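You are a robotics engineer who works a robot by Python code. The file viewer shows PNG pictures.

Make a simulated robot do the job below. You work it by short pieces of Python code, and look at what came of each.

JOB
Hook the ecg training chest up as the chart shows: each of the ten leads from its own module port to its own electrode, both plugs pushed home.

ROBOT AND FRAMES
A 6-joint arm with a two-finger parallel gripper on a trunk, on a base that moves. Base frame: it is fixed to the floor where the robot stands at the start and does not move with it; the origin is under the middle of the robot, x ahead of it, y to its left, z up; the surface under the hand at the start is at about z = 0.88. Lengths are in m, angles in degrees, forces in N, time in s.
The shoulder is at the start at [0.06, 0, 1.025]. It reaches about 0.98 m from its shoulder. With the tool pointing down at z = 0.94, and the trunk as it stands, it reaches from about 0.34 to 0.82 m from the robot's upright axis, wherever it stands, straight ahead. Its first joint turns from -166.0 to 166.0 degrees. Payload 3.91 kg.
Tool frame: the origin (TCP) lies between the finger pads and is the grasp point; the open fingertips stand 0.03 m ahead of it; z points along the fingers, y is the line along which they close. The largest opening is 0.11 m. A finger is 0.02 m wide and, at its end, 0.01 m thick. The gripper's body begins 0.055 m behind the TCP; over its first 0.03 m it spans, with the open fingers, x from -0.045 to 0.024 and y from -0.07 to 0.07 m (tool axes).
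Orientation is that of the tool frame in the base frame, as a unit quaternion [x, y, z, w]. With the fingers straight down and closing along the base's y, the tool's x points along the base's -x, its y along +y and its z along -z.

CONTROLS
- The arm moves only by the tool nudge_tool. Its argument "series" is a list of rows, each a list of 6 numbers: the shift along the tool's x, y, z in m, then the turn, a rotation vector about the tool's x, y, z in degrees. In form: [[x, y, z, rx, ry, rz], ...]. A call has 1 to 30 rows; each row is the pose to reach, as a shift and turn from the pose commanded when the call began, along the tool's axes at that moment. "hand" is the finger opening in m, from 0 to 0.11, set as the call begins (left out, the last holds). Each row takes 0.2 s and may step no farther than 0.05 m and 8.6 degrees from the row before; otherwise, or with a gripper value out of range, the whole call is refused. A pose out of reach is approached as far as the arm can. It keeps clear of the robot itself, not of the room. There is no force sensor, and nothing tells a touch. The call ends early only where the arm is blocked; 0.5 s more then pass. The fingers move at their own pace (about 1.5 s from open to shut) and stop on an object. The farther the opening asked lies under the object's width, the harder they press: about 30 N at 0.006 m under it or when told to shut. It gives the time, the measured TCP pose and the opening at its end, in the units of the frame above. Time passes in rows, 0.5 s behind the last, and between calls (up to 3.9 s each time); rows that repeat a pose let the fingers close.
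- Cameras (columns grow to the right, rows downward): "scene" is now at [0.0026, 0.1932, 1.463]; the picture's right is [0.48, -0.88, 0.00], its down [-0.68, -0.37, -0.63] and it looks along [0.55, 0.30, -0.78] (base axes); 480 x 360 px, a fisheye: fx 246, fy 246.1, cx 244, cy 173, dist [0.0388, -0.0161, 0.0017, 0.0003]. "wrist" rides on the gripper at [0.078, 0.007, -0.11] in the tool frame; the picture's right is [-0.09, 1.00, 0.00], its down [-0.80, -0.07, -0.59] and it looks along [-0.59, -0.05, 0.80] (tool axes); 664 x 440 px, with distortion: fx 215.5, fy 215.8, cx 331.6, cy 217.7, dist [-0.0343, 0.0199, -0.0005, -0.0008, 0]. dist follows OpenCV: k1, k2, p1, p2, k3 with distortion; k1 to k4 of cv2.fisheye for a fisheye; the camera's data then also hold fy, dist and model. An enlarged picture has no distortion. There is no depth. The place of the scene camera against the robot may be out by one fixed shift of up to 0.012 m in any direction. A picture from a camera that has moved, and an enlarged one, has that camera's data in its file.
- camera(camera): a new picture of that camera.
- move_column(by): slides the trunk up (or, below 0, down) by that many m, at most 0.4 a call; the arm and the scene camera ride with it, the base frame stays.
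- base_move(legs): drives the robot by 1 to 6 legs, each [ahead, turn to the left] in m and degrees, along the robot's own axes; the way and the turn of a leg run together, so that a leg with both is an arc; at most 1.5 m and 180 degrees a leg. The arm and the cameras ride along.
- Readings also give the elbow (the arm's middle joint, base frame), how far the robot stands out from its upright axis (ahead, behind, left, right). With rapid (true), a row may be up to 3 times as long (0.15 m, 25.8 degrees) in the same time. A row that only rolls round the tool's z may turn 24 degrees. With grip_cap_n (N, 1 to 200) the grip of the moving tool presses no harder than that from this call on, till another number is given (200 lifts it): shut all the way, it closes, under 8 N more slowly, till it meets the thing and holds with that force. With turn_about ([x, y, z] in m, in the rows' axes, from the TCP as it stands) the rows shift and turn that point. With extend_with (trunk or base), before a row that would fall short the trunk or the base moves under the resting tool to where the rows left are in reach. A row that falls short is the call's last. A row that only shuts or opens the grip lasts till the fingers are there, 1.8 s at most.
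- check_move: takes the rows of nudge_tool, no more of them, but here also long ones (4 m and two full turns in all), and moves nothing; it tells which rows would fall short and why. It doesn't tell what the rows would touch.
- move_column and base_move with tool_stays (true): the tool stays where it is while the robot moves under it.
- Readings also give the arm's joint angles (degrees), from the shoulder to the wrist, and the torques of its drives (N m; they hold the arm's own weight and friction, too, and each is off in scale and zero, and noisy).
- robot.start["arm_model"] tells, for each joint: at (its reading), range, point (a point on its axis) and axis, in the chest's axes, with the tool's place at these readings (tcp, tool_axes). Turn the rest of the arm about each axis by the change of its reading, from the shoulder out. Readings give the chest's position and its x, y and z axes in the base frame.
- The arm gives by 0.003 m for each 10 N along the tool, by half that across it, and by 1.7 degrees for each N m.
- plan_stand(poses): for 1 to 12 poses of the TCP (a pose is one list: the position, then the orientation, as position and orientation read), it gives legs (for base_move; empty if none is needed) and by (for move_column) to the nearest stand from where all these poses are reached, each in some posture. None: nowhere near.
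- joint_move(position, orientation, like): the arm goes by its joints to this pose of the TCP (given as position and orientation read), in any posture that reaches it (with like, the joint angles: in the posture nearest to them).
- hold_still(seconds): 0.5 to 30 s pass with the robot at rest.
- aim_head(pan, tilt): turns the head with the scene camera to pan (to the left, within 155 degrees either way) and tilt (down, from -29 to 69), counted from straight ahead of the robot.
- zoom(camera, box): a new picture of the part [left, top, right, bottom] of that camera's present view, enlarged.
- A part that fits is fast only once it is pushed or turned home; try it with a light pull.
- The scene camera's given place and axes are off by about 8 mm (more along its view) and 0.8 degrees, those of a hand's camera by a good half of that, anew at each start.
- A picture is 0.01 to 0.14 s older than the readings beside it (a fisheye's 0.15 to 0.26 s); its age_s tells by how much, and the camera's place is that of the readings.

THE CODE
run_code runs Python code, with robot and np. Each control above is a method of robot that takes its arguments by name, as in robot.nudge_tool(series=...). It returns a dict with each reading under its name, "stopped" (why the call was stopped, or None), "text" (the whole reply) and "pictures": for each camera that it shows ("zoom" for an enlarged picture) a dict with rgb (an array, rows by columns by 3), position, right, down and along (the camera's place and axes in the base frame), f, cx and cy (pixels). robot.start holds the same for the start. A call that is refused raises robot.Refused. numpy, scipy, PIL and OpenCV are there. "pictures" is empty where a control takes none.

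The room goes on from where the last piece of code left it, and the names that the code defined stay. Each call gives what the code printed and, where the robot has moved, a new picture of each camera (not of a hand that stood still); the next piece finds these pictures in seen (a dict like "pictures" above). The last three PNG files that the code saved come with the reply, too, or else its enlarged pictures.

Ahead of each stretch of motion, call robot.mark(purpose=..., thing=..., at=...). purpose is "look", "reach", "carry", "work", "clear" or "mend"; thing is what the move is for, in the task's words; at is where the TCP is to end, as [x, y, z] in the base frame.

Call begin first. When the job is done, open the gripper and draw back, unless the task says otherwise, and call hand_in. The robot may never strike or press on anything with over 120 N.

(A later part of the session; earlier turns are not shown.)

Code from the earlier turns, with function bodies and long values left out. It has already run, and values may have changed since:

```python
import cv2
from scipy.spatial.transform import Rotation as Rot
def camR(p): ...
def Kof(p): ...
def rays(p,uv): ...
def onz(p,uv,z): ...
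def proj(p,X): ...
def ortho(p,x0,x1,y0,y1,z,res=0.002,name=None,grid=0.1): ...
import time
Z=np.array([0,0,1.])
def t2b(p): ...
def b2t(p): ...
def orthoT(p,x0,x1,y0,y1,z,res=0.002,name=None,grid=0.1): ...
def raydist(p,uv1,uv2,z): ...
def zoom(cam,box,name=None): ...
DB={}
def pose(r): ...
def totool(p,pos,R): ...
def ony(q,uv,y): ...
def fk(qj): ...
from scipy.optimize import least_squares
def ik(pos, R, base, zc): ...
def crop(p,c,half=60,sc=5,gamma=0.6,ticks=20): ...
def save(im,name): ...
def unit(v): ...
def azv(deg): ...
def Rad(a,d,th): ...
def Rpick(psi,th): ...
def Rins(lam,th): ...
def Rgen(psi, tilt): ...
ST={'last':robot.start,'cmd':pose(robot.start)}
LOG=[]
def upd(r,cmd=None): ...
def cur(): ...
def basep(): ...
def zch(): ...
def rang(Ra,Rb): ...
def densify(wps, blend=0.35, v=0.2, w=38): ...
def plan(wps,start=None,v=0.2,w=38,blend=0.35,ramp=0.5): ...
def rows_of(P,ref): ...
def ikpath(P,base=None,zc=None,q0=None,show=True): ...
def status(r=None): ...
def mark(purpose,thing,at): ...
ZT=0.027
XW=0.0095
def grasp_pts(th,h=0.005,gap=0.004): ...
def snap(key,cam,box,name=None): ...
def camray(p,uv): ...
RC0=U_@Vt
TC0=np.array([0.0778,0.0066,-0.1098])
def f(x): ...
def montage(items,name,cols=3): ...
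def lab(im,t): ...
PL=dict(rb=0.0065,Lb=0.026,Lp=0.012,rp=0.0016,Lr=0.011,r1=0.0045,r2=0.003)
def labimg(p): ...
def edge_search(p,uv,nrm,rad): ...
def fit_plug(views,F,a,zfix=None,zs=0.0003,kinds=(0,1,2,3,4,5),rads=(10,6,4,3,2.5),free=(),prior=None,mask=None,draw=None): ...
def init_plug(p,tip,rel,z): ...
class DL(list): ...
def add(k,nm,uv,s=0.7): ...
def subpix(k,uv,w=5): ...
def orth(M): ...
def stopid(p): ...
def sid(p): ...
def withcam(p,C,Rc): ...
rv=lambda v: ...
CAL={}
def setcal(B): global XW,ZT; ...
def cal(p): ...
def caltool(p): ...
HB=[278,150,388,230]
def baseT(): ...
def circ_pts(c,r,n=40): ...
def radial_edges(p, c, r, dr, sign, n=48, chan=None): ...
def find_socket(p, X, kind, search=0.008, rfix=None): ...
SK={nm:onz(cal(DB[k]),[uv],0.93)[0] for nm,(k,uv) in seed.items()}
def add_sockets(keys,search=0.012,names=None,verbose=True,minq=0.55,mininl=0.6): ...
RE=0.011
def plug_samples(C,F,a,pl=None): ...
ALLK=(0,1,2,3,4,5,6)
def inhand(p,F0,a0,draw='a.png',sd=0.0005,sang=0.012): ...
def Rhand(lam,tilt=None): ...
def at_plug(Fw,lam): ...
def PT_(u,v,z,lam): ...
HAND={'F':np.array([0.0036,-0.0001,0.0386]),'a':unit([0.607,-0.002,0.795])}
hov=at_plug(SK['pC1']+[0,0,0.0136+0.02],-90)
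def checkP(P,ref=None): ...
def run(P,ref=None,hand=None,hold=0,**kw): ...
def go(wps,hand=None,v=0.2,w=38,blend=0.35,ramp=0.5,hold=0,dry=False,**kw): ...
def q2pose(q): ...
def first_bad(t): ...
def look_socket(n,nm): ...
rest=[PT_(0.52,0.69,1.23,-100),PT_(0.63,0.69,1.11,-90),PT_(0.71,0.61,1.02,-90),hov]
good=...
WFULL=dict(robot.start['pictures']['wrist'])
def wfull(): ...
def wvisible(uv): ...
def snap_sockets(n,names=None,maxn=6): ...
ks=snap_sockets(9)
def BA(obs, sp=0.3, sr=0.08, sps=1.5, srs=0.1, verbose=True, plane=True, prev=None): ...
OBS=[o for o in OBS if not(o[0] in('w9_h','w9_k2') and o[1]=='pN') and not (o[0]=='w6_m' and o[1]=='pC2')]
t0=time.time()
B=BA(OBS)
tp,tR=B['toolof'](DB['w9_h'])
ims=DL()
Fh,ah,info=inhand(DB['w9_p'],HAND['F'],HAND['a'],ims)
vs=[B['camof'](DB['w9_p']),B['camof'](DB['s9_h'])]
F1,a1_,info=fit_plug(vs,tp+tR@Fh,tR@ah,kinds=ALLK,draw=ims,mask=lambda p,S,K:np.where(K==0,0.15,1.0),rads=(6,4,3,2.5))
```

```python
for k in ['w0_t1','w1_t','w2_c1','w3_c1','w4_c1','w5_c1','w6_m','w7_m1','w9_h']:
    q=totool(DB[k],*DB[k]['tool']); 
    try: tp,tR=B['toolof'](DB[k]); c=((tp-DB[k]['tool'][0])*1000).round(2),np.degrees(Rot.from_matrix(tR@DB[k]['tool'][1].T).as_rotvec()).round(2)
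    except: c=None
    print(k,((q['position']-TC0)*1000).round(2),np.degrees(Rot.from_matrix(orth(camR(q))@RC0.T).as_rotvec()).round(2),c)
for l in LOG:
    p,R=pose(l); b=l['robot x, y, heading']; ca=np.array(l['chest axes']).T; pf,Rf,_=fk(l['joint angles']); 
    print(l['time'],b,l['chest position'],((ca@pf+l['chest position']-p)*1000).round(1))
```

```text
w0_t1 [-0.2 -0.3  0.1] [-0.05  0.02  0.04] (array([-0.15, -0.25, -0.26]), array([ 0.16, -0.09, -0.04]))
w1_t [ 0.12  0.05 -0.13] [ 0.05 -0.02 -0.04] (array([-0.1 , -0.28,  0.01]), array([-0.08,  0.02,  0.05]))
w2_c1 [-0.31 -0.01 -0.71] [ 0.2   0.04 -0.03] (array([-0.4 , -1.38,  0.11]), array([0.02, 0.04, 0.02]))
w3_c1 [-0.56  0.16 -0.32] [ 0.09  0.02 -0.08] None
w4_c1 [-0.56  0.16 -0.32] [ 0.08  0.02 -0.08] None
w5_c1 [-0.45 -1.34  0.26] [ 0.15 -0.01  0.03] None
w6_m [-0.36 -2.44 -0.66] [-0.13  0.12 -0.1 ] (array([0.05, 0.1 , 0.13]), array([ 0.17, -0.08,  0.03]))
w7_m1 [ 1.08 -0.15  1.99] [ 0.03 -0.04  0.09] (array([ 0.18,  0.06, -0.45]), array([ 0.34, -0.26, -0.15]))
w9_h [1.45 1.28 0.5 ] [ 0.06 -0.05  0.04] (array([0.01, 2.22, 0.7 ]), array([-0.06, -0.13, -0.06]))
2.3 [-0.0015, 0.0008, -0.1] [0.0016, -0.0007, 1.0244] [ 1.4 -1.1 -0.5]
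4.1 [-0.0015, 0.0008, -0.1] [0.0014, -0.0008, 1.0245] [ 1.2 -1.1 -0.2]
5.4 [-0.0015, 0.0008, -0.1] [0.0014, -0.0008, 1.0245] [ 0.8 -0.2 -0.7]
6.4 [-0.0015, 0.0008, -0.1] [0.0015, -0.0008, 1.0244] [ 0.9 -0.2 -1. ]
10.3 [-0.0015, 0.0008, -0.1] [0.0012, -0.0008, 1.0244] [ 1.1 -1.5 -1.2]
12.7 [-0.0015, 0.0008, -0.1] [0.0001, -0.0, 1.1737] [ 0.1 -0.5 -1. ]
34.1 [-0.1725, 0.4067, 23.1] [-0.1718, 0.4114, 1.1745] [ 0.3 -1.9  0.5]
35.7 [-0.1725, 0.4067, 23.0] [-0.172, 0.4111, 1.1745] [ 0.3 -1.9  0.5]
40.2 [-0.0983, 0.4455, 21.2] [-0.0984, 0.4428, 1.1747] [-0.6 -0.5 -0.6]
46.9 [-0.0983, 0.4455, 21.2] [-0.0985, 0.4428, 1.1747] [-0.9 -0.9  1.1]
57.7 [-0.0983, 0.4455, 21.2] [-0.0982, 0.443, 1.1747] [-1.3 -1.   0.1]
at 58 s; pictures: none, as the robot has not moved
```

```python
import types
_BA=BA
src=None
def BA2(obs,**kw):
    stops=sorted({stopid(DB[o[0]]) for o in obs if DB[o[0]]['cam']=='wrist' or not isinstance(o[1],str)})
    return stops
# per-stop priors: rebuild BA with an array prior
def BA(obs,sr=0.1,sps=2.0,srs=0.1,verbose=True,spf=lambda p:[0.5]*3 if p.get('st') is None or p['st']['time']<11 else [2,2,0.8]):
    isw=lambda nm:isinstance(nm,str)
    X0={}
    for nm in sorted({o[1] for o in obs if isw(o[1])}):
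        A=np.zeros((3,3)); b=np.zeros(3)
        for k,n_,uv,s in obs:
            if n_==nm: p=cal(DB[k]); d=rays(p,[uv])[0]; M=np.eye(3)-np.outer(d,d); A+=M; b+=M@p['position']
        if np.linalg.eigvalsh(A)[0]>0.002: X0[nm]=np.linalg.solve(A,b)
    obs=[o for o in obs if not isw(o[1]) or o[1] in X0]; lms=list(X0); tls=sorted({o[1] for o in obs if not isw(o[1]) and o[1][0]=='t'})
    sd_={stopid(DB[o[0]]):DB[o[0]] for o in obs if DB[o[0]]['cam']=='wrist' or not isw(o[1])}; stops=sorted(sd_); SP=np.array([list(spf(sd_[s]))+[sr]*3 for s in stops]); sst=sorted({sid(DB[o[0]]) for o in obs if DB[o[0]]['cam']=='scene'})
    N=len(obs); isW=np.array([DB[o[0]]['cam']=='wrist' for o in obs]); ist=np.array([stops.index(stopid(DB[o[0]])) if stopid(DB[o[0]]) in stops else 0 for o in obs]); iss=np.array([sst.index(sid(DB[o[0]])) if DB[o[0]]['cam']=='scene' else 0 for o in obs])
    TP=np.array([DB[o[0]]['tool'][0] for o in obs]); TR=np.array([DB[o[0]]['tool'][1] for o in obs]); CP=np.array([DB[o[0]]['position'] for o in obs]); CR=np.array([orth(camR(DB[o[0]])) for o in obs])
    nn=np.array([(lambda d:d[:2]/d[2])(camray(DB[o[0]],o[2])) for o in obs]); wt=np.array([DB[o[0]]['f']/o[3] for o in obs])
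    kind=np.array([0 if isw(o[1]) else (1 if o[1][0]=='fin' else 2) for o in obs]); il=np.array([lms.index(o[1]) if isw(o[1]) else 0 for o in obs]); it=np.array([tls.index(o[1]) if k==2 else 0 for o,k in zip(obs,kind)])
    sx=np.array([o[1][1] if k==1 else 0 for o,k in zip(obs,kind)]); sy=np.array([o[1][2] if k==1 else 0 for o,k in zip(obs,kind)]); op=np.array([DB[o[0]]['open'] for o in obs])
    n0=17; n1=n0+6*len(stops); n2=n1+6*len(sst); n3=n2+3*len(lms); n4=n3+3*max(1,len(tls)); x0=np.zeros(n4); x0[:6]=[-3.5,1.4,6.7,-0.4,-0.08,0.28]; x0[6:12]=[2,-4,8,-0.28,0.04,-0.56]; x0[12:17]=[9.5,29,0.5,930.5,930.5]; x0[n2:n3]=np.array([X0[n] for n in lms]).ravel()*1000; x0[n3:]=np.tile([12,0,49.],max(1,len(tls)))
    ie=[i for i,n in enumerate(lms) if n in SK and n[0]=='e']; ip=[i for i,n in enumerate(lms) if n in SK and n[0]=='p']
    mv=lambda M,v:np.einsum('nij,nj->ni',M,v)
    def f(x):
        S=x[n0:n1].reshape(-1,6); Q=x[n1:n2].reshape(-1,6); L=x[n2:n3].reshape(-1,3); T=x[n3:].reshape(-1,3)
        tp=TP+S[ist,:3]/1000; tR=rv(S[:,3:])[ist]@TR
        C=np.where(isW[:,None],tp+tR@(TC0+x[:3]/1000),CP+CR@x[6:9]/1000+Q[iss,:3]/1000)
        R=np.where(isW[:,None,None],tR@(rv(x[3:6])@RC0),rv(Q[:,3:])[iss]@CR@rv(x[9:12]))
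        Xt=np.where((kind==1)[:,None],np.c_[sx*x[12],sy*(op*500+x[14]),np.full(N,x[13])],T[it])/1000
        X=np.where((kind==0)[:,None],L[il]/1000,tp+mv(tR,Xt)); c=mv(R.transpose(0,2,1),X-C)
        return np.concatenate([((c[:,:2]/c[:,2:]-nn)*wt[:,None]).ravel(),x[:3]/4,x[3:6]/0.4,x[6:9]/10,x[9:12]/0.7,[(x[13]-29)/3],(S/SP).ravel(),(Q/([sps]*3+[srs]*3)).ravel(),(L[ie,2]-x[15])/0.05,(L[ip,2]-x[16])/0.05,(T-[12,0,49]).ravel()/20])
    x=x0.copy()
    for it_ in range(7):
        r0=f(x); J=np.stack([(f(x+e*1e-4)-r0)/1e-4 for e in np.eye(len(x))],1); w=np.ones(len(r0))
        if it_>1: w[:2*N]=1/np.sqrt(1+(r0[:2*N]/2.5)**2)
        dx=np.linalg.lstsq(J*w[:,None],-r0*w,rcond=None)[0]; x+=dx
    sd=np.sqrt(np.diag(np.linalg.pinv((J*w[:,None]).T@(J*w[:,None])))); fun=f(x)
    def toolof(p):
        i=n0+6*stops.index(stopid(p)); return p['tool'][0]+x[i:i+3]/1000, rv(x[i+3:i+6])@p['tool'][1]
    def camof(p):
        if p['cam']=='wrist':
            tp,tR=toolof(p); return withcam(p,tp+tR@(TC0+x[0:3]/1000),tR@rv(x[3:6])@RC0)
        i=n1+6*sst.index(sid(p)); Rc=orth(camR(p)); return withcam(p,p['position']+Rc@x[6:9]/1000+x[i:i+3]/1000,rv(x[i+3:i+6])@Rc@rv(x[9:12]))
    out=dict(x=x,sd=sd,L={n:x[n2+3*i:n2+3*i+3]/1000 for i,n in enumerate(lms)},Lsd={n:sd[n2+3*i:n2+3*i+3] for i,n in enumerate(lms)},T={n[1]:x[n3+3*i:n3+3*i+3]/1000 for i,n in enumerate(tls)},toolof=toolof,camof=camof)
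    if verbose:
        print('last step',np.abs(dx).max().round(3)); print('wrist',x[:6].round(2),sd[:6].round(2)); print('scene',x[6:12].round(2),sd[6:12].round(2)); print('finger,planes',x[12:17].round(2),sd[12:17].round(2))
        for s_,c in sorted(zip(stops,x[n0:n1].reshape(-1,6)),key=lambda a:(sd_[a[0]].get('st') or {'time':0})['time']): print('  stop',(sd_[s_].get('st') or {'time':0})['time'],b2t(c[:3]).round(2),b2t(c[3:]).round(2))
        r=fun[:2*N].reshape(-1,2); print('rms',np.sqrt((r**2).mean()),'T',out['T'],sd[n3:].round(2))
        for o,e in zip(obs,r):
            if np.abs(e).max()>3: print('  big',o[0],o[1],(e*o[3]).round(1))
    return out
B=BA(OBS)
setcal(B)
for nm in SK: SK[nm]=B['L'][nm].copy()
print({nm:b2t(SK[nm]) for nm in ['pR','pC1','pC6','eC1','eN','eF']})
tp,tR=B['toolof'](DB['w9_h'])
ims=DL()
Fh,ah,info=inhand(DB['w9_p'],HAND['F'],HAND['a'],ims); print('wrist only',Fh,ah,info)
vs=[B['camof'](DB['w9_p']),B['camof'](DB['s9_h'])]
F1,a1_,info=fit_plug(vs,tp+tR@Fh,tR@ah,kinds=ALLK,draw=ims,mask=lambda p,S,K:np.where(K==0,0.15,1.0),rads=(8,6,4,3,2.5)); print('two views',(F1-tp)@tR,a1_@tR,info,'tip-hole',b2t(F1+a1_*PL['Lp']-SK['pC1'])*1000, b2t(a1_))
print('wrist only tip-hole',b2t(tp+tR@(Fh+ah*PL['Lp'])-SK['pC1'])*1000)
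montage(ims,'a.png',3)
```

```text
last step 0.004
wrist [-3.58  1.51  6.64 -0.37 -0.06  0.28] [0.22 0.23 0.93 0.07 0.08 0.05]
scene [ 2.13 -5.33  8.47 -0.41  0.04 -0.58] [1.35 1.46 1.32 0.08 0.08 0.07]
finger,planes [  9.51  28.69   0.55 929.56 929.7 ] [0.05 0.98 0.07 1.22 1.22]
  stop 0 [0.17 0.24 0.08] [ 0.05 -0.02 -0.04]
  stop 2.3 [-0.08 -0.43  0.07] [-0.04  0.02  0.04]
  stop 4.1 [-0.12  0.14  0.03] [-0.    0.01  0.03]
  stop 35.7 [-1.01 -0.1   0.15] [-0.03  0.01  0.07]
  stop 40.2 [ 1.54  0.69 -0.56] [ 0.    0.   -0.07]
  stop 57.7 [-0.43 -0.08 -0.02] [ 0.05 -0.08 -0.  ]
rms 0.4215439352416704 T {} [20. 20. 20.]
{'pR': array([0.7258, 0.7153, 0.9297]), 'pC1': array([0.7273, 0.5793, 0.9297]), 'pC6': array([0.729 , 0.4095, 0.9297]), 'eC1': array([0.5743, 0.5807, 0.9296]), 'eN': array([0.4119, 0.6338, 0.9296]), 'eF': array([0.4135, 0.484 , 0.9296])}
wrist only [ 0.001  -0.0004  0.0447] [ 0.6464 -0.0028  0.763 ] {'med': 0.2, 'inl': 39, 'n': 40}
two views [ 0.0009 -0.0004  0.0449] [ 0.6511 -0.0025  0.759 ] {'med': 0.28, 'inl': 58, 'n': 62} tip-hole [-3.139   4.8907 17.6241] [-0.0042 -0.0603 -0.9982]
wrist only tip-hole [-3.1352  4.7574 17.7448]
at 58 s; pictures: a.png
```

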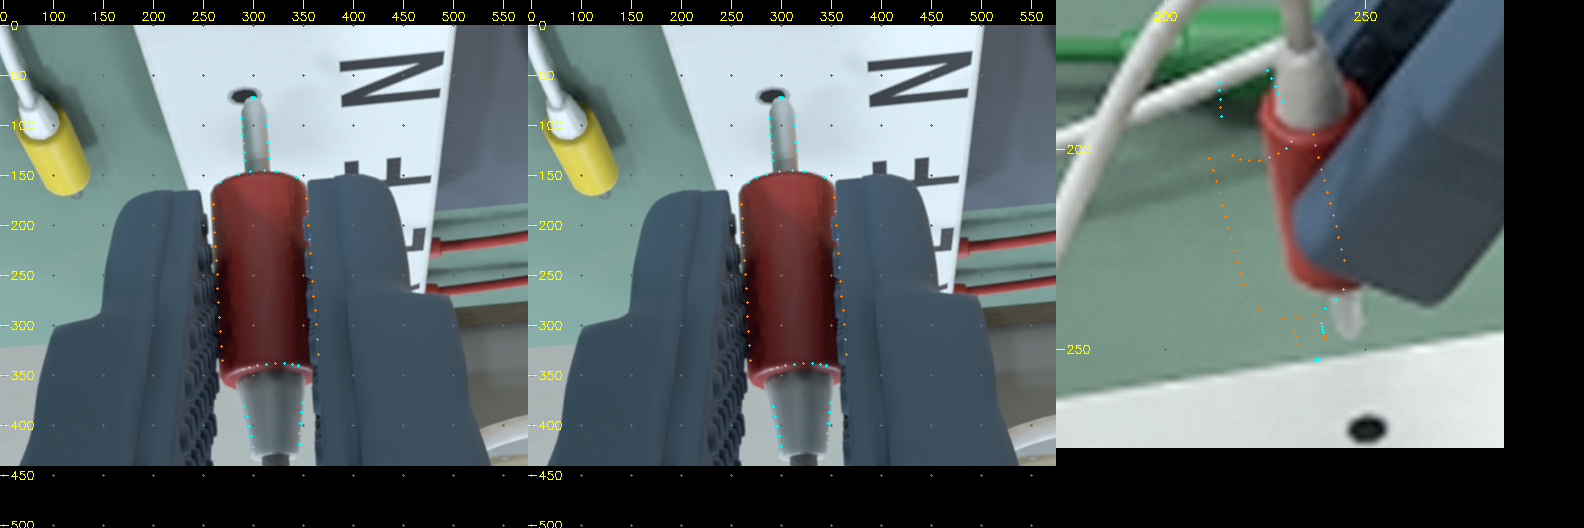

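```python
def inhand(p,F0,a0,draw='a.png',sd=0.00002,sang=0.0005,rads=(10,6,4,3)):
    d0=unit([-a0[2],0,a0[0]])
    def mask(p,S,K): return np.where(K==0,0.1,np.where(K==1,0.7,np.where((K==5)|(K==3),0.2,1.0)))
    return fit_plug([caltool(p)],F0,a0,kinds=ALLK,draw=draw,mask=mask,rads=rads,prior=lambda F,a:[(F-F0)@d0/sd,(a@d0)/sang])
ims=DL()
for k in ['w4_c1','w9_p']:
    Fh,ah,info=inhand(DB[k],HAND['F'],HAND['a'],ims); print(k,Fh,ah,info)
def overlay(p,F,a,half=45,sc=6,extra=()):
    S,_,_=plug_samples(np.array(p['position']),F,a); uv=proj(p,S); c=uv.mean(0); im=crop(p,c,half,sc,0.8,ticks=20); x0=int(round(c[0]))-half; y0=int(round(c[1]))-half
    for q_ in list(uv)+[proj(p,e)[0] for e in extra]: cv2.circle(im,(int(round((q_[0]-x0)*sc+(sc-1)/2)),int(round((q_[1]-y0)*sc+(sc-1)/2))),1,(0,255,255),-1)
    return im
sc_=B['camof'](DB['s9_h'])
fin=[tp+tR@[sx*XW,sy*(0.0057+0.0005),ZT] for sx in(1,-1) for sy in (1,-1)]
ims.append(overlay(sc_,tp+tR@Fh,tR@ah,60,5,extra=fin+[SK['pC1']]))
print('tip-hole',b2t(tp+tR@(Fh+ah*PL['Lp'])-SK['pC1'])*1000)
montage(ims,'a.png',3)
```

```text
w4_c1 [ 0.0036 -0.0001  0.0386] [ 0.6068 -0.003   0.7948] {'med': 0.25, 'inl': 32, 'n': 33}
w9_p [ 0.0037 -0.0001  0.0387] [0.6069 0.0009 0.7948] {'med': 0.21, 'inl': 24, 'n': 32}
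tip-hole [-3.4389 -0.289  20.9178]
at 58 s; pictures: a.png
```

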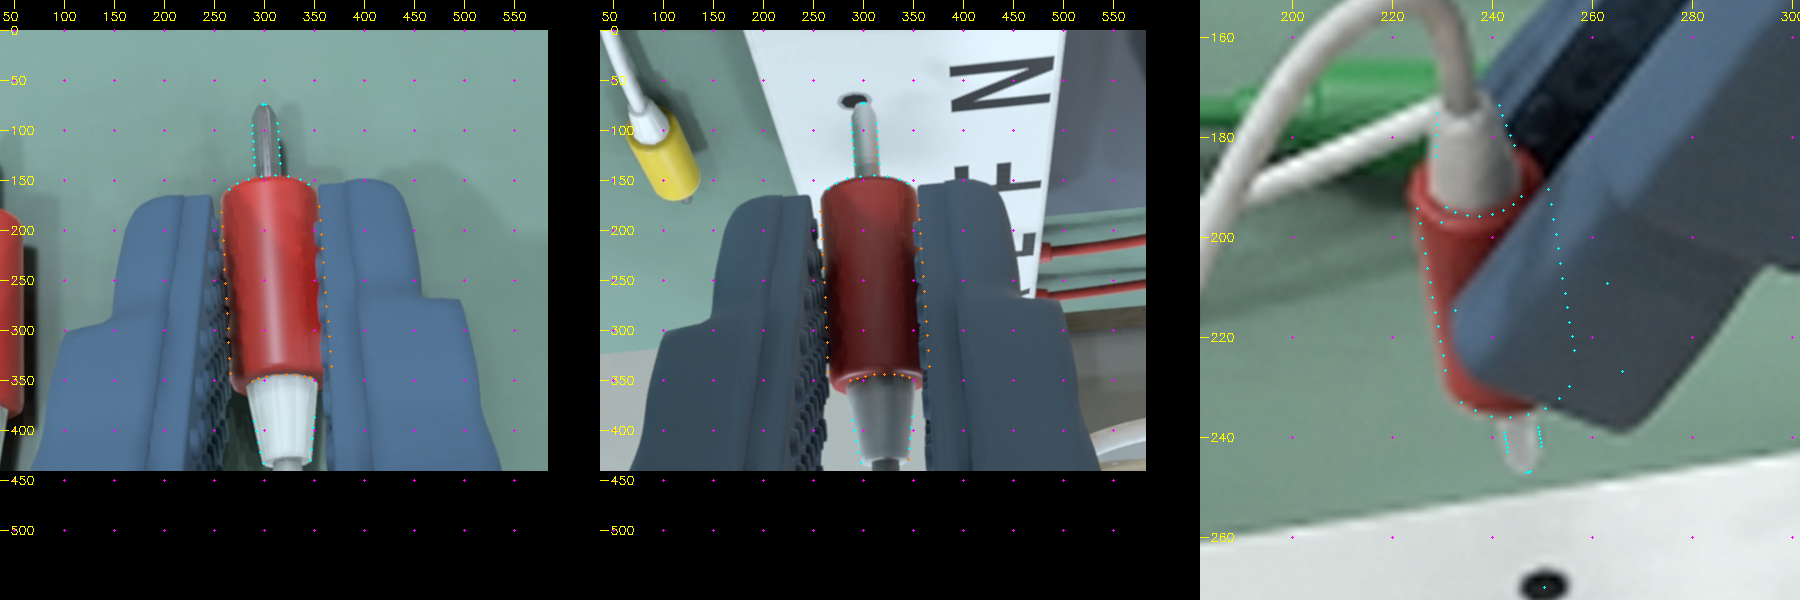

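```python
def detect(keys,search=0.005,names=None,mininl=0.7,minq=0.6):
    out=[]
    for k in keys:
        p=cal(DB[k])
        for nm in (names or SK):
            if (SK[nm]-p['position'])@p['along']<0.02: continue
            r=find_socket(p,SK[nm],nm[0],search)
            if r and r[2]>minq and r[3]>mininl and abs(r[1]/(RE if nm[0]=='e' else 0.00225)-1)<(0.05 if nm[0]=='e' else 0.25): out.append((k,nm,proj(p,r[0])[0],r[3]))
    return out
def pnp(det,pos,R,camfn,sp=(1.5,1.5,0.6),sr=0.1):
    def f(x):
        res=[]
        for k,nm,uv,q in det: res.append((proj(camfn(DB[k],pos+x[:3]/1000,rv(x[3:])@R),SK[nm])[0]-uv)/(0.6 if q>0.9 else 1.5))
        return np.concatenate(res+[x[:3]/sp,x[3:]/sr])
    s=least_squares(f,np.zeros(6),loss='soft_l1',f_scale=2.5); x=s.x; sd=np.sqrt(np.diag(np.linalg.pinv(s.jac.T@s.jac)))
    return pos+x[:3]/1000,rv(x[3:])@R,x,sd,s.fun[:-6]
wcam=lambda p,tp,tR:withcam(p,tp+tR@CAL['TC'],tR@CAL['RC'])
CNT=[10]
def scene_now():
    ps=robot.camera(camera='scene')['pictures']['scene']; ps['cam']='scene'; return cal(ps)
def sbox(X,h=30):
    c=proj(scene_now(),X)[0]; c=np.clip(c,[h,h],[480-h,360-h]); return [c[0]-h,c[1]-h,c[0]+h,c[1]+h]
def rel(nm,show=True,fit=True,scene=True,minq=0.6):
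    CNT[0]+=1; n=CNT[0]
    ks=snap_sockets(n,maxn=5); snap('w%d_h'%n,'wrist',[272,125,382,198]); snap('w%d_p'%n,'wrist',HB)
    det=detect(ks+['w%d_h'%n],minq=minq); seen_={}
    for d in det:
        if d[1] not in seen_ or d[3]>seen_[d[1]][3]: seen_[d[1]]=d
    det=list(seen_.values()); tp,tR,x,sd,res=pnp(det,*cur(),wcam)
    ims=DL()
    if fit: Fh,ah,info=inhand(DB['w%d_p'%n],HAND['F'],HAND['a'],ims)
    else: Fh,ah,info=HAND['F'],HAND['a'],None
    tip=tp+tR@(Fh+ah*PL['Lp']); e=tip-SK[nm]
    print('#%d'%n,'pnp',[d[1] for d in det],'corr',b2t(x[:3]).round(2),'sd',sd[:3].round(2),'res max %.1f'%(np.abs(res).max() if len(res) else 0),'| inhand d',((Fh-HAND['F'])*1000).round(2),(ah-HAND['a']).round(3),info)
    print('   TIP-HOLE mm',(b2t(e)*1000).round(2),'axis tilt',np.degrees(b2t(tR@ah)[:2]).round(2))
    wv=wcam(DB['w%d_h'%n],tp,tR); im=DB['w%d_h'%n]['rgb'].copy()
    for X,col in[(SK[nm],(255,0,0)),(tip,(0,255,255)),(np.r_[tip[:2],SK[nm][2]],(0,200,0))]:
        u=proj(wv,X)[0]; cv2.drawMarker(im,(int(round(u[0])),int(round(u[1]))),col,cv2.MARKER_CROSS,7,1)
    ims.append(im)
    if scene:
        k='s%d_h'%n; snap(k,'scene',sbox(SK[nm]+[0,0,0.02])); ds=detect([k]); s=cal(DB[k])
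        if ds:
            C,Rc,xs,_,_=pnp(ds,s['position'],camR(s),withcam,sp=(2,2,2)); s=withcam(s,C,Rc)
        ims.append(overlay(s,tp+tR@Fh,tR@ah,60,4,extra=[SK[nm]])); ims.append(DB[k]['rgb']); ST['s']=s
    if show: montage(ims,'a.png',2)
    ST['rel']=dict(e=e,tp=tp,tR=tR,F=Fh,a=ah,n=n); return e
HAND['F']=np.array([0.0036,-0.0001,0.0387]); HAND['a']=unit([0.607,0,0.795])
e=tp+tR@(HAND['F']+HAND['a']*PL['Lp'])-SK['pC1']
Rt=Rhand(-90); pt=cur()[0]+cur()[1]@(HAND['F']+HAND['a']*PL['Lp'])-e+[0,0,0.003]-Rt@(HAND['F']+HAND['a']*PL['Lp'])
mark('carry','C1 lead into port C1',pt-[0,0,0.0166])
r=go([(pt,Rt)],v=0.05,ramp=0.3)
e=rel('pC1')
```

```text
rows 4 ok True Dmax 0.600 end [   2.   50.   90.   49.   53. -127.] min [   2.   49.   90.   48.   53. -127.] max [   2.   50.   90.   49.   54. -125.] step 0.7
t 58.9 stop None tcpT [0.7256 0.5593 0.9783] err(mm,T) [-2.   0.6 -0.9] rot err [-0.25  0.47  0.26] open 0.0113 zc 1.1747 q [1.4, 50.4, 0.0, 89.7, 48.9, 53.4, -126.3] tau [0.85, -27.42, 0.0, -5.83, 0.6, 0.38, -0.06]
#11 pnp ['pC3', 'pC1', 'pC2', 'eC2', 'eC1'] corr [ 1.02 -0.44  0.15] sd [0.06 0.13 0.13] res max 0.3 | inhand d [0.03 0.01 0.04] [ 0.     0.001 -0.   ] {'med': 0.24, 'inl': 27, 'n': 32}
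   TIP-HOLE mm [-1.05 -0.02  2.08] axis tilt [-0.52 -0.22]
at 59 s; pictures: scene, wrist, a.png
```

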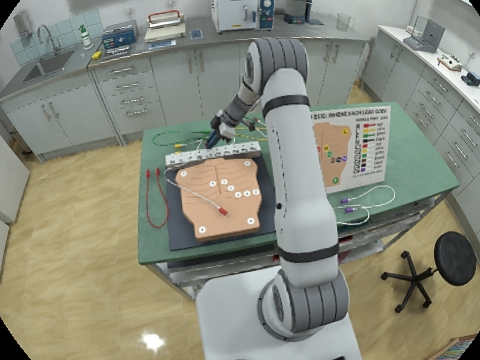

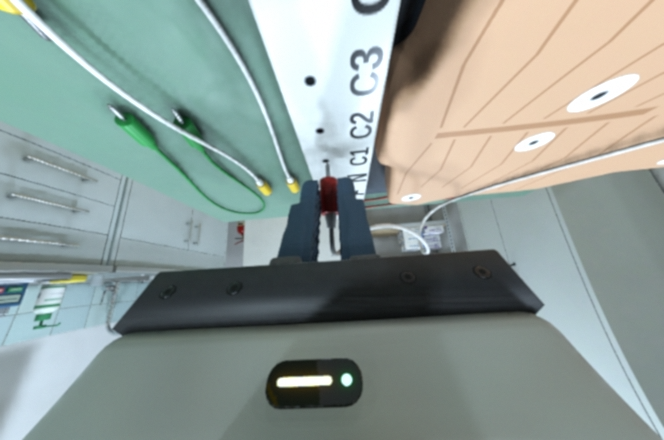

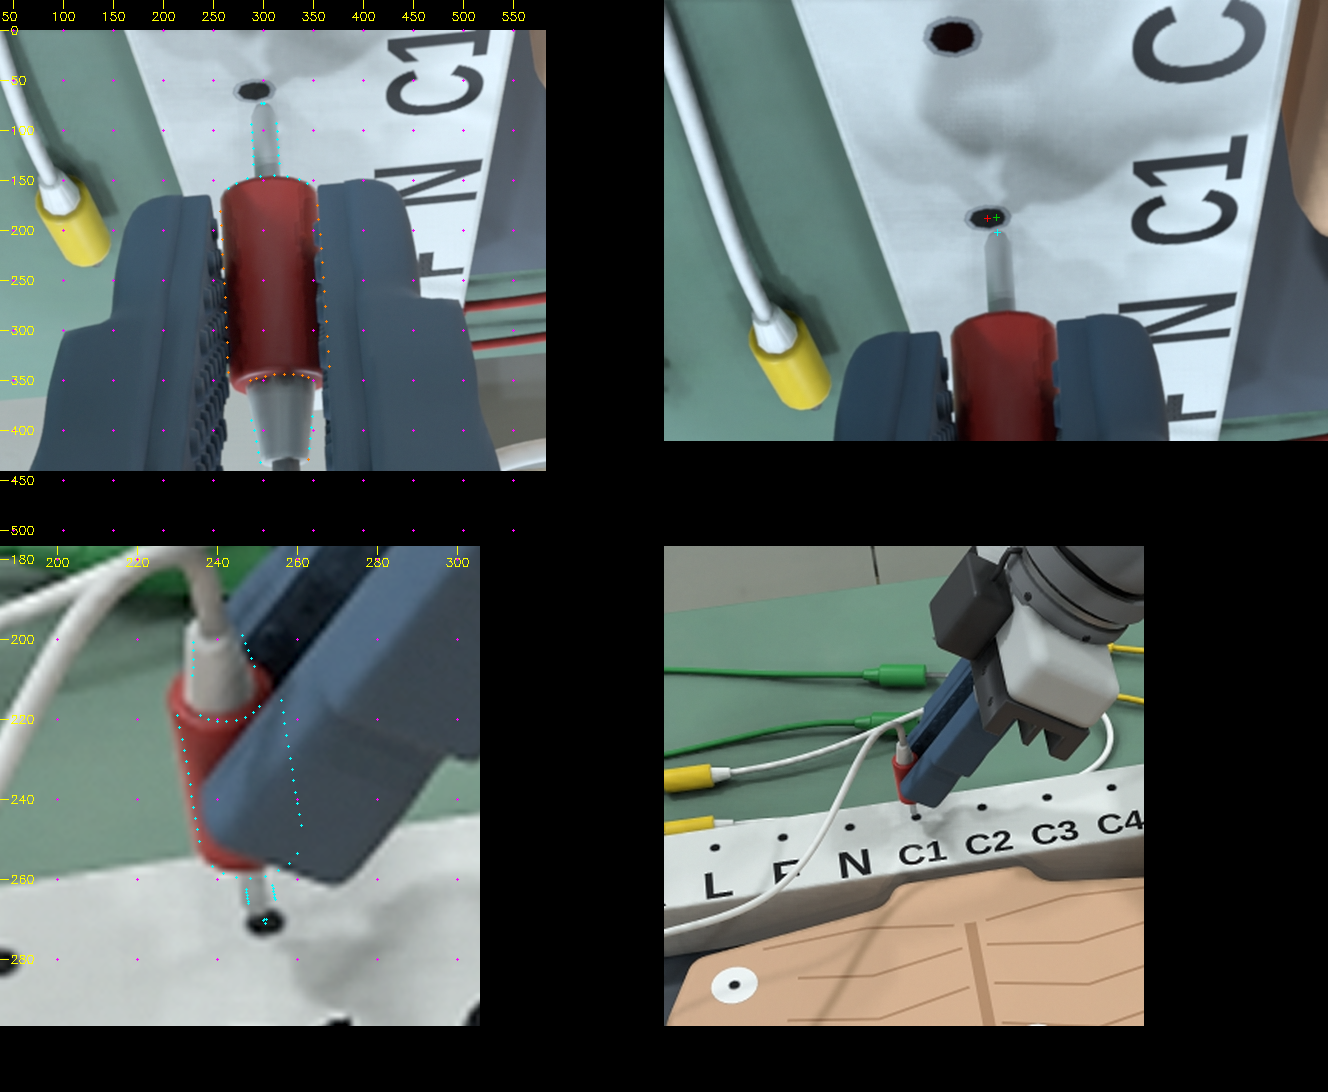

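```python
pc,Rc_=ST['cmd']; c=t2b([0.00105,-0.0004,0])
P=[(pc+c*0.8-Z*0.0004,Rc_),(pc+c-Z*0.0015,Rc_),(pc+c-Z*0.004,Rc_),(pc+c-Z*0.007,Rc_),(pc+c-Z*0.009,Rc_)]
r=run(P); e=rel('pC1')
```

```text
t 60.3 stop None tcpT [0.7266 0.5582 0.9722] err(mm,T) [-2.  -0.2  2. ] rot err [0.06 0.29 0.13] open 0.0113 zc 1.1747 q [1.5, 51.1, 0.0, 89.6, 49.5, 53.0, -127.1] tau [0.09, -25.0, 0.05, -4.46, -0.04, 0.32, 0.03]
#12 pnp ['pC3', 'pC2', 'eC2', 'eC1', 'eR'] corr [ 0.81  0.01 -0.15] sd [0.07 0.15 0.15] res max 0.2 | inhand d [0.02 0.06 0.03] [ 0.     0.002 -0.   ] {'med': 0.27, 'inl': 23, 'n': 28}
   TIP-HOLE mm [-0.16 -0.49 -4.21] axis tilt [-0.38  0.03]
at 60 s; pictures: scene, wrist, a.png
```

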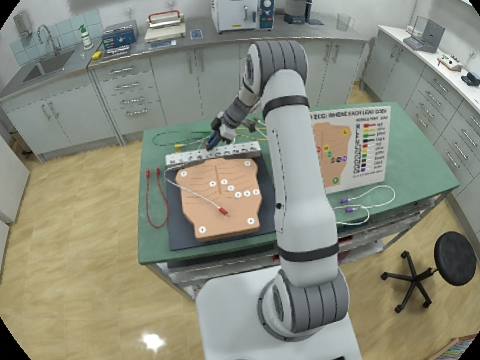

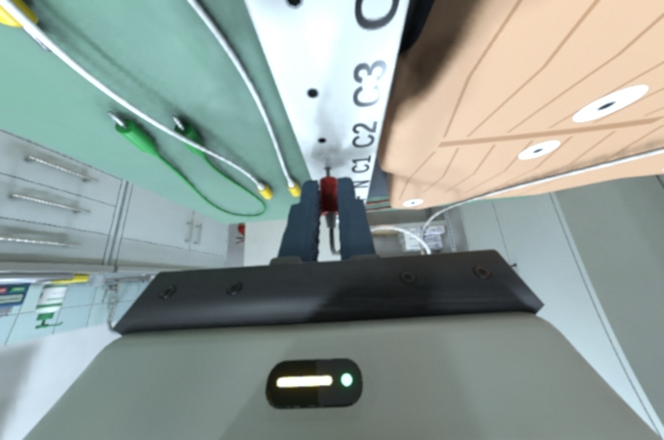

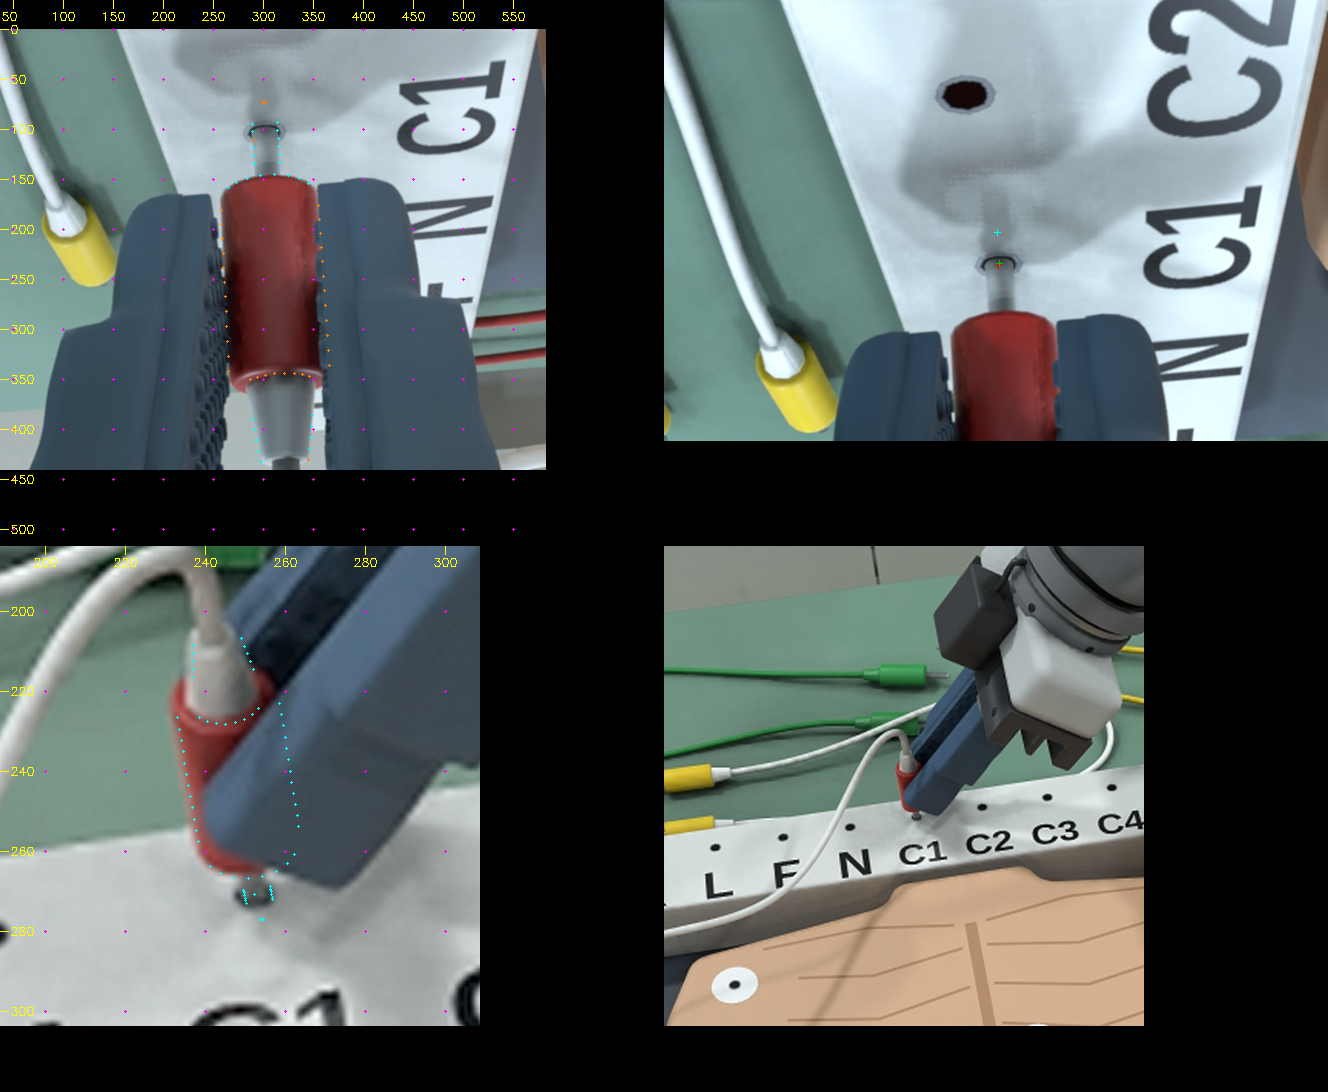

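```python
pc,Rc_=ST['cmd']
P=[(pc-Z*d,Rc_) for d in (0.002,0.005,0.008,0.0105,0.012,0.0125)]
r=run(P); e=rel('pC1')
```

```text
t 61.6 stop None tcpT [0.7275 0.5583 0.9621] err(mm,T) [-1.1 -0.1  4.4] rot err [0.38 0.2  0.2 ] open 0.0113 zc 1.1751 q [1.6, 52.4, 0.0, 89.0, 50.1, 52.9, -128.1] tau [1.42, -20.62, -0.01, -4.12, -0.39, -0.62, -0.07]
#13 pnp ['pC4', 'pC3', 'pC2', 'eC2', 'eC1'] corr [-0.   -0.39  0.16] sd [0.05 0.07 0.08] res max 0.9 | inhand d [0.02 0.09 0.03] [-0.     0.002 -0.   ] {'med': 0.37, 'inl': 14, 'n': 18}
   TIP-HOLE mm [ -0.14  -0.56 -13.9 ] axis tilt [-0.34  0.33]
at 62 s; pictures: scene, wrist, a.png
```

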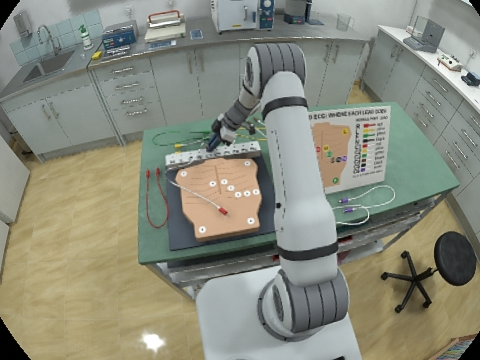

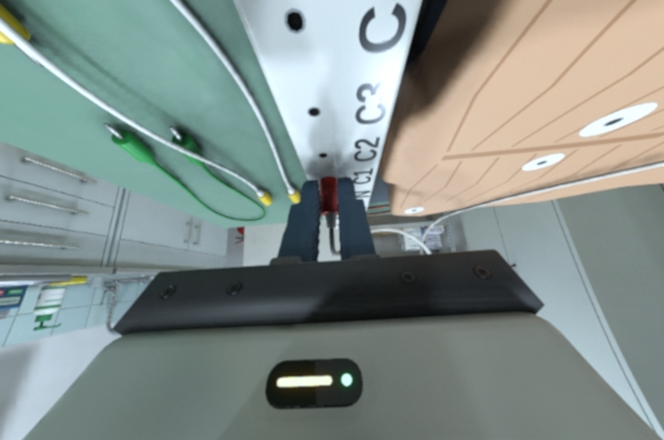

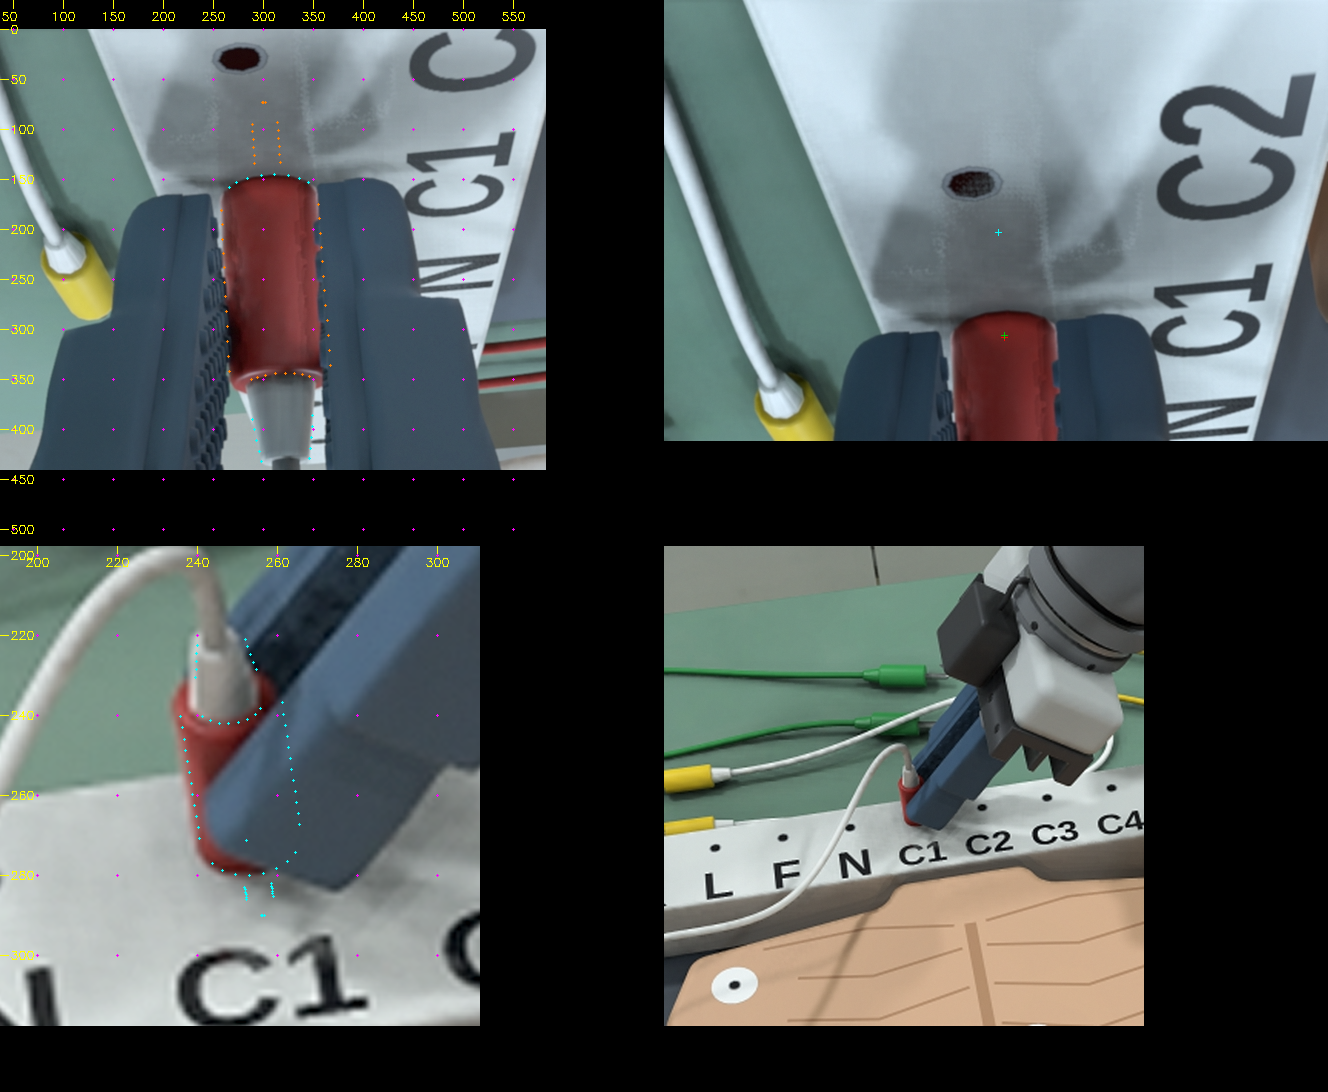

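```python
mark('work','C1 plug in port C1: press home and try it',cur()[0])
pc,Rc_=ST['cmd']
r=run([(pc-Z*0.002,Rc_),(pc-Z*0.003,Rc_)]); e=rel('pC1',show=False,scene=False)
pn=pc+Z*0.0053   # commanded pose with no load
r=run([(pn-Z*0.003,Rc_),(pn,Rc_),(pn+Z*0.0015,Rc_),(pn+Z*0.002,Rc_)]); e=rel('pC1')
```

```text
t 62.3 stop None tcpT [0.7274 0.5581 0.962 ] err(mm,T) [-1.2 -0.3  7.3] rot err [0.53 0.17 0.19] open 0.0113 zc 1.1752 q [1.7, 52.5, 0.0, 88.9, 50.3, 53.0, -128.4] tau [2.18, -16.35, 0.06, -2.71, -1.04, -1.41, -0.08]
#14 pnp ['pC4', 'pC3', 'pC2', 'eC2'] corr [ 0.05 -0.35  0.16] sd [0.05 0.07 0.08] res max 0.8 | inhand d [-0.02  0.07 -0.03] [ 0.     0.002 -0.   ] {'med': 0.41, 'inl': 14, 'n': 18}
   TIP-HOLE mm [ -0.09  -0.58 -13.86] axis tilt [-0.26  0.48]
t 63.3 stop None tcpT [0.7276 0.5588 0.9624] err(mm,T) [-1.1  0.4 -2.6] rot err [-0.36  0.44  0.15] open 0.0113 zc 1.1748 q [1.4, 52.0, 0.0, 89.3, 49.3, 52.5, -127.2] tau [-0.1, -32.62, -0.06, -7.63, 1.22, 0.91, -0.05]
#15 pnp ['pC4', 'pC3', 'pC2', 'eC2', 'eC1'] corr [ 0.04 -0.43  0.16] sd [0.05 0.06 0.08] res max 0.8 | inhand d [0.01 0.08 0.02] [-0.    -0.001  0.   ] {'med': 0.38, 'inl': 13, 'n': 18}
   TIP-HOLE mm [ -0.11  -0.68 -13.83] axis tilt [-0.41 -0.39]
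at 63 s; pictures: scene, wrist, a.png
```

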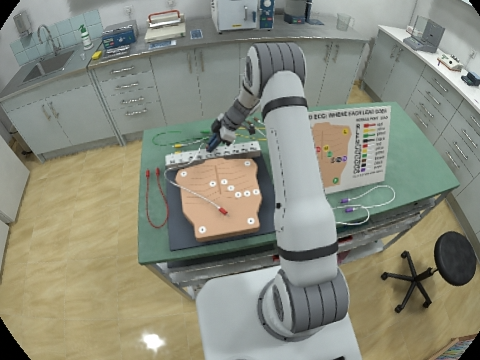

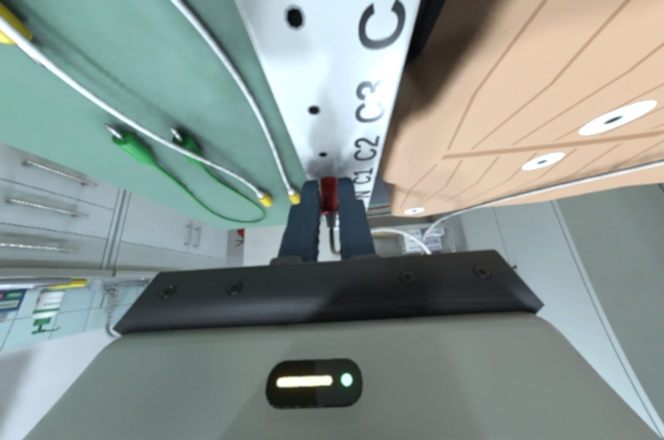

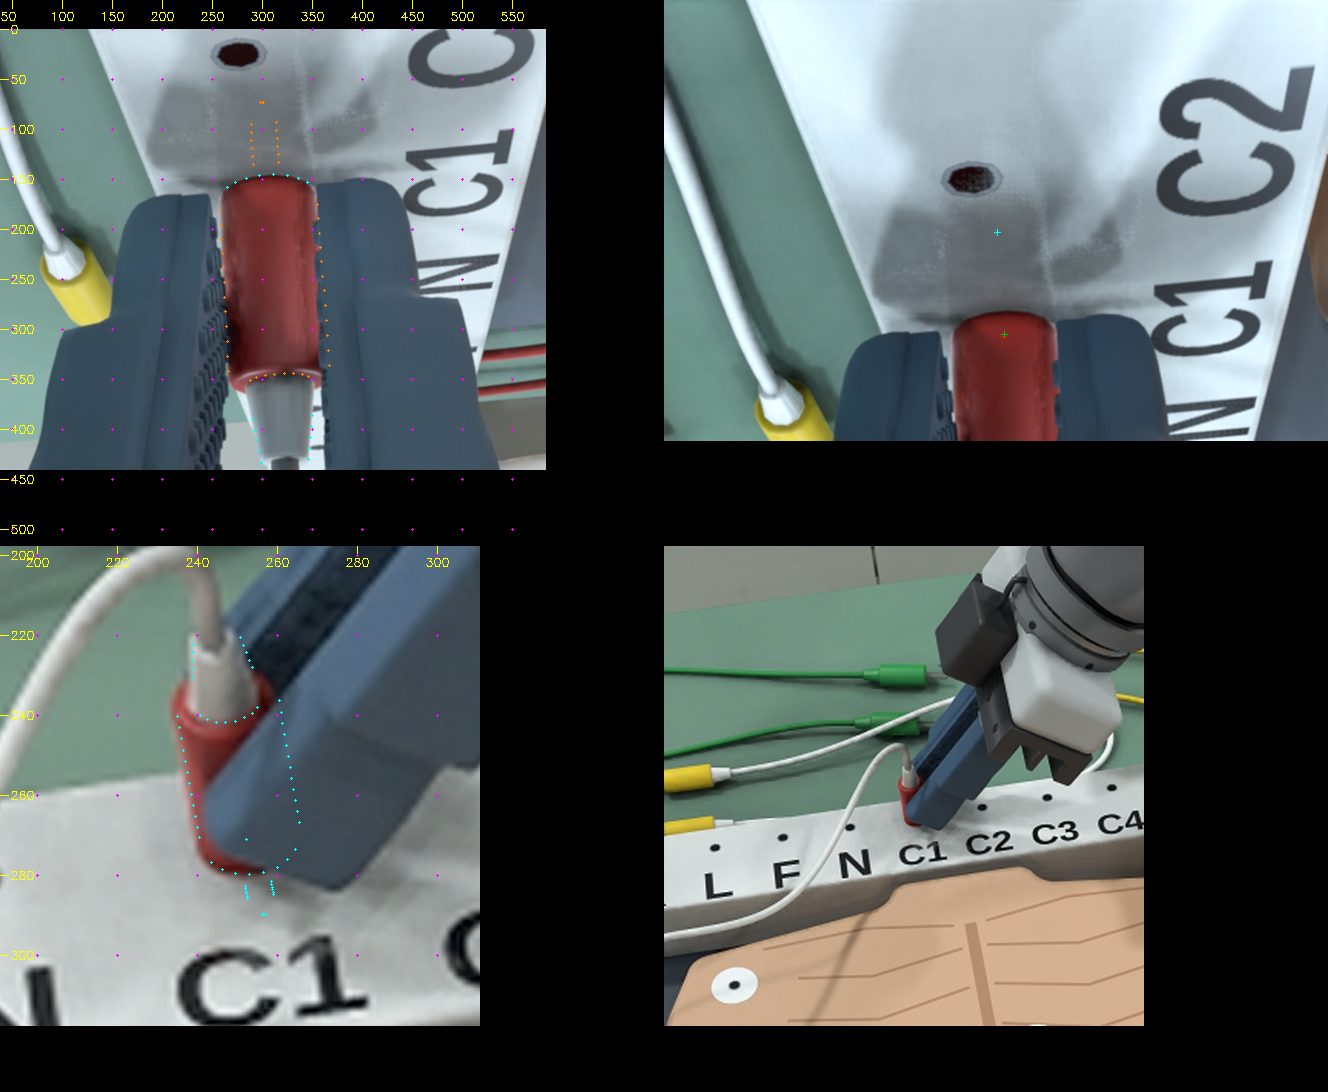

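```python
ZS=0.9296; ZTAB=0.8809
def boxpts(x,y,z,n=(2,5,3)):
    return np.array([[a,b,c] for a in np.linspace(*x,n[0]) for b in np.linspace(*y,n[1]) for c in np.linspace(*z,n[2])])
def hull(op):
    o=op/2; H={}
    H['finger']=np.vstack([boxpts((-0.0095,0.0095),(s*o,s*(o+0.011)),(ZT,0.008),(2,2,3)) for s in(1,-1)]+[boxpts((-0.011,0.011),(s*o,s*(o+0.02)),(0.005,-0.05),(2,2,5)) for s in(1,-1)])
    H['body']=boxpts((-0.024,0.024),(-0.066,0.066),(-0.052,-0.11),(3,9,4))
    H['block']=boxpts((-0.052,-0.024),(-0.02,0.02),(-0.058,-0.10),(2,3,3))
    H['cam']=boxpts((0.062,0.102),(-0.012,0.028),(-0.095,-0.135),(3,3,3))
    t=np.linspace(0,2*np.pi,12,endpoint=False); H['wrist']=np.vstack([np.c_[0.048*np.cos(t),0.048*np.sin(t),np.full(12,z)] for z in np.linspace(-0.11,-0.255,6)])
    return H
PLUGGED={'pC1'}
def sdbox(P,lo,hi):
    q=np.maximum(np.array(lo)-P,P-np.array(hi)); return np.linalg.norm(np.maximum(q,0),axis=1)+np.minimum(q.max(1),0)
def obst(PTb,skip=()):
    P=b2t(PTb); D={}
    D['table']=sdbox(P,[0.358,-0.54,0.85],[0.99,0.865,ZTAB])
    D['chest']=sdbox(P,[0.388,0.42,0.88],[0.69,0.70,ZS]); D['module']=sdbox(P,[0.692,0.385,0.88],[0.745,0.74,ZS])
    n=np.array([-np.cos(np.radians(30.3)),0,np.sin(np.radians(30.3))]); up=np.array([n[2],0,-n[0]]); Q=P-[0.481,0,0.8855]
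    D['chart']=sdbox(np.c_[Q@up,Q[:,1],Q@n],[0,-0.085,-0.008],[0.302,0.348,0])
    for nm in PLUGGED:
        if nm in skip: continue
        c=b2t(SK[nm]); q=np.c_[np.hypot(P[:,0]-c[0],P[:,1]-c[1])-0.0064,P[:,2]-(ZS+0.040)]; D[nm]=np.linalg.norm(np.maximum(q,0),axis=1)+np.minimum(q.max(1),0)
    return D
def armpts(q,base=None,zc=None):
    base=base if base is not None else basep(); _,_,pts=fk(q); Rb=rv([0,0,base[2]]); pts=pts@Rb.T+[base[0],base[1],zc or zch()]
    return np.vstack([np.linspace(pts[1],pts[3],8),np.linspace(pts[3],pts[5],10)])
def clear(P,op,skip=(),Q=None,thr=0.02,base=None,zc=None):
    H=hull(op); worst={}
    for i,(p,R) in enumerate(P):
        parts={k:(p+v@R.T,0) for k,v in H.items()}
        if Q is not None and not np.isnan(Q[i]).any(): parts['arm']=(armpts(Q[i],base,zc),0.06)
        for k,(X,rad) in parts.items():
            for o,d in obst(X,skip).items():
                m=d.min()-rad
                if m<worst.get((k,o),(thr,))[0]: worst[k,o]=(m,i)
    print('   near:','; '.join('%s-%s %.1f@%d'%(k,o,m*1000,i) for (k,o),(m,i) in sorted(worst.items(),key=lambda a:a[1][0])) or 'nothing')
    return worst
def go(wps,hand=None,v=0.2,w=38,blend=0.35,ramp=0.5,hold=0,dry=False,skip=(),pre=(),allow=-0.0015,**kw):
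    pre=list(pre); P=pre+plan(wps,start=pre[-1] if pre else ST['cmd'],v=v,w=w,blend=blend,ramp=ramp)
    ok,Q=ikpath(P); W_=clear(P,hand if hand else ST['last']['opening'],skip,Q); ok2,t=checkP(P)
    if not ok2: print(t)
    hit=[k for k,(m,i) in W_.items() if m<allow]
    if dry: return ok and ok2 and not hit
    if not ok2 or hit: raise Exception('path not ok')
    return run(P,hand=hand,hold=hold,**kw)
def scene_aligned(k,names=None):
    s=cal(DB[k]); ds=detect([k],names=names)
    if ds:
        C,Rc,xs,_,_=pnp(ds,s['position'],camR(s),withcam,sp=(2,2,2)); s=withcam(s,C,Rc)
    return s
k='s15_b'; snap(k,'scene',sbox(t2b([0.47,0.56,0.936]),30)); s=scene_aligned(k)
s9=cal(DB['s9_all']); Fb,ab=init_plug(s9,(316,319),(280,288),ZS+0.0064)
Fb,ab,info=fit_plug([s],Fb,ab,zfix=ZS+0.0064,zs=0.0001,kinds=ALLK,draw='a.png'); print(b2t(Fb),b2t(ab),info)
def azof(a): t=b2t(a); return np.degrees(np.arctan2(t[1],t[0]))
def grasp_pose(F,a,th=37,h=0.005,gap=0.004,roll=0):
    a_t,d_t,F_t=grasp_pts(th,h,gap); d=Rot.from_rotvec(unit(a)*np.radians(roll)).apply(-Z); R=Rad(a,d,th); return (np.array(F)-R@F_t,R)
G=grasp_pose(Fb,ab); print(azof(ab))
pc,Rc_=ST['cmd']; pn=pc-Z*0.0023
rel_pre=[(pn,Rc_)]*3
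wps=[(pn-Rc_[:,2]*0.05,Rc_),(t2b([0.62,0.53,1.07]),Rgen(-110,0)),(G[0]+Z*0.07,Rgen(azof(ab),45)),(G[0]+Z*0.035,G[1])]
go(wps,hand=0.032,pre=rel_pre,dry=True,skip=['pC1'])
```

```text
[0.4493 0.5542 0.936 ] [-0.8004 -0.5994 -0.0001] {'med': 0.24, 'inl': 59, 'n': 65}
-143.1727573636694
rows 21 ok True Dmax 0.602 end [-25.  47. 105. -10.  81.  -6.] min [ -25.   28.   89.  -12.   42. -128.] max [  4.  52. 110.  50.  81.  -6.] step 13.4
   near: finger-module 4.6@0; finger-chest 12.5@0
at 63 s; pictures: scene, wrist, a.png
```

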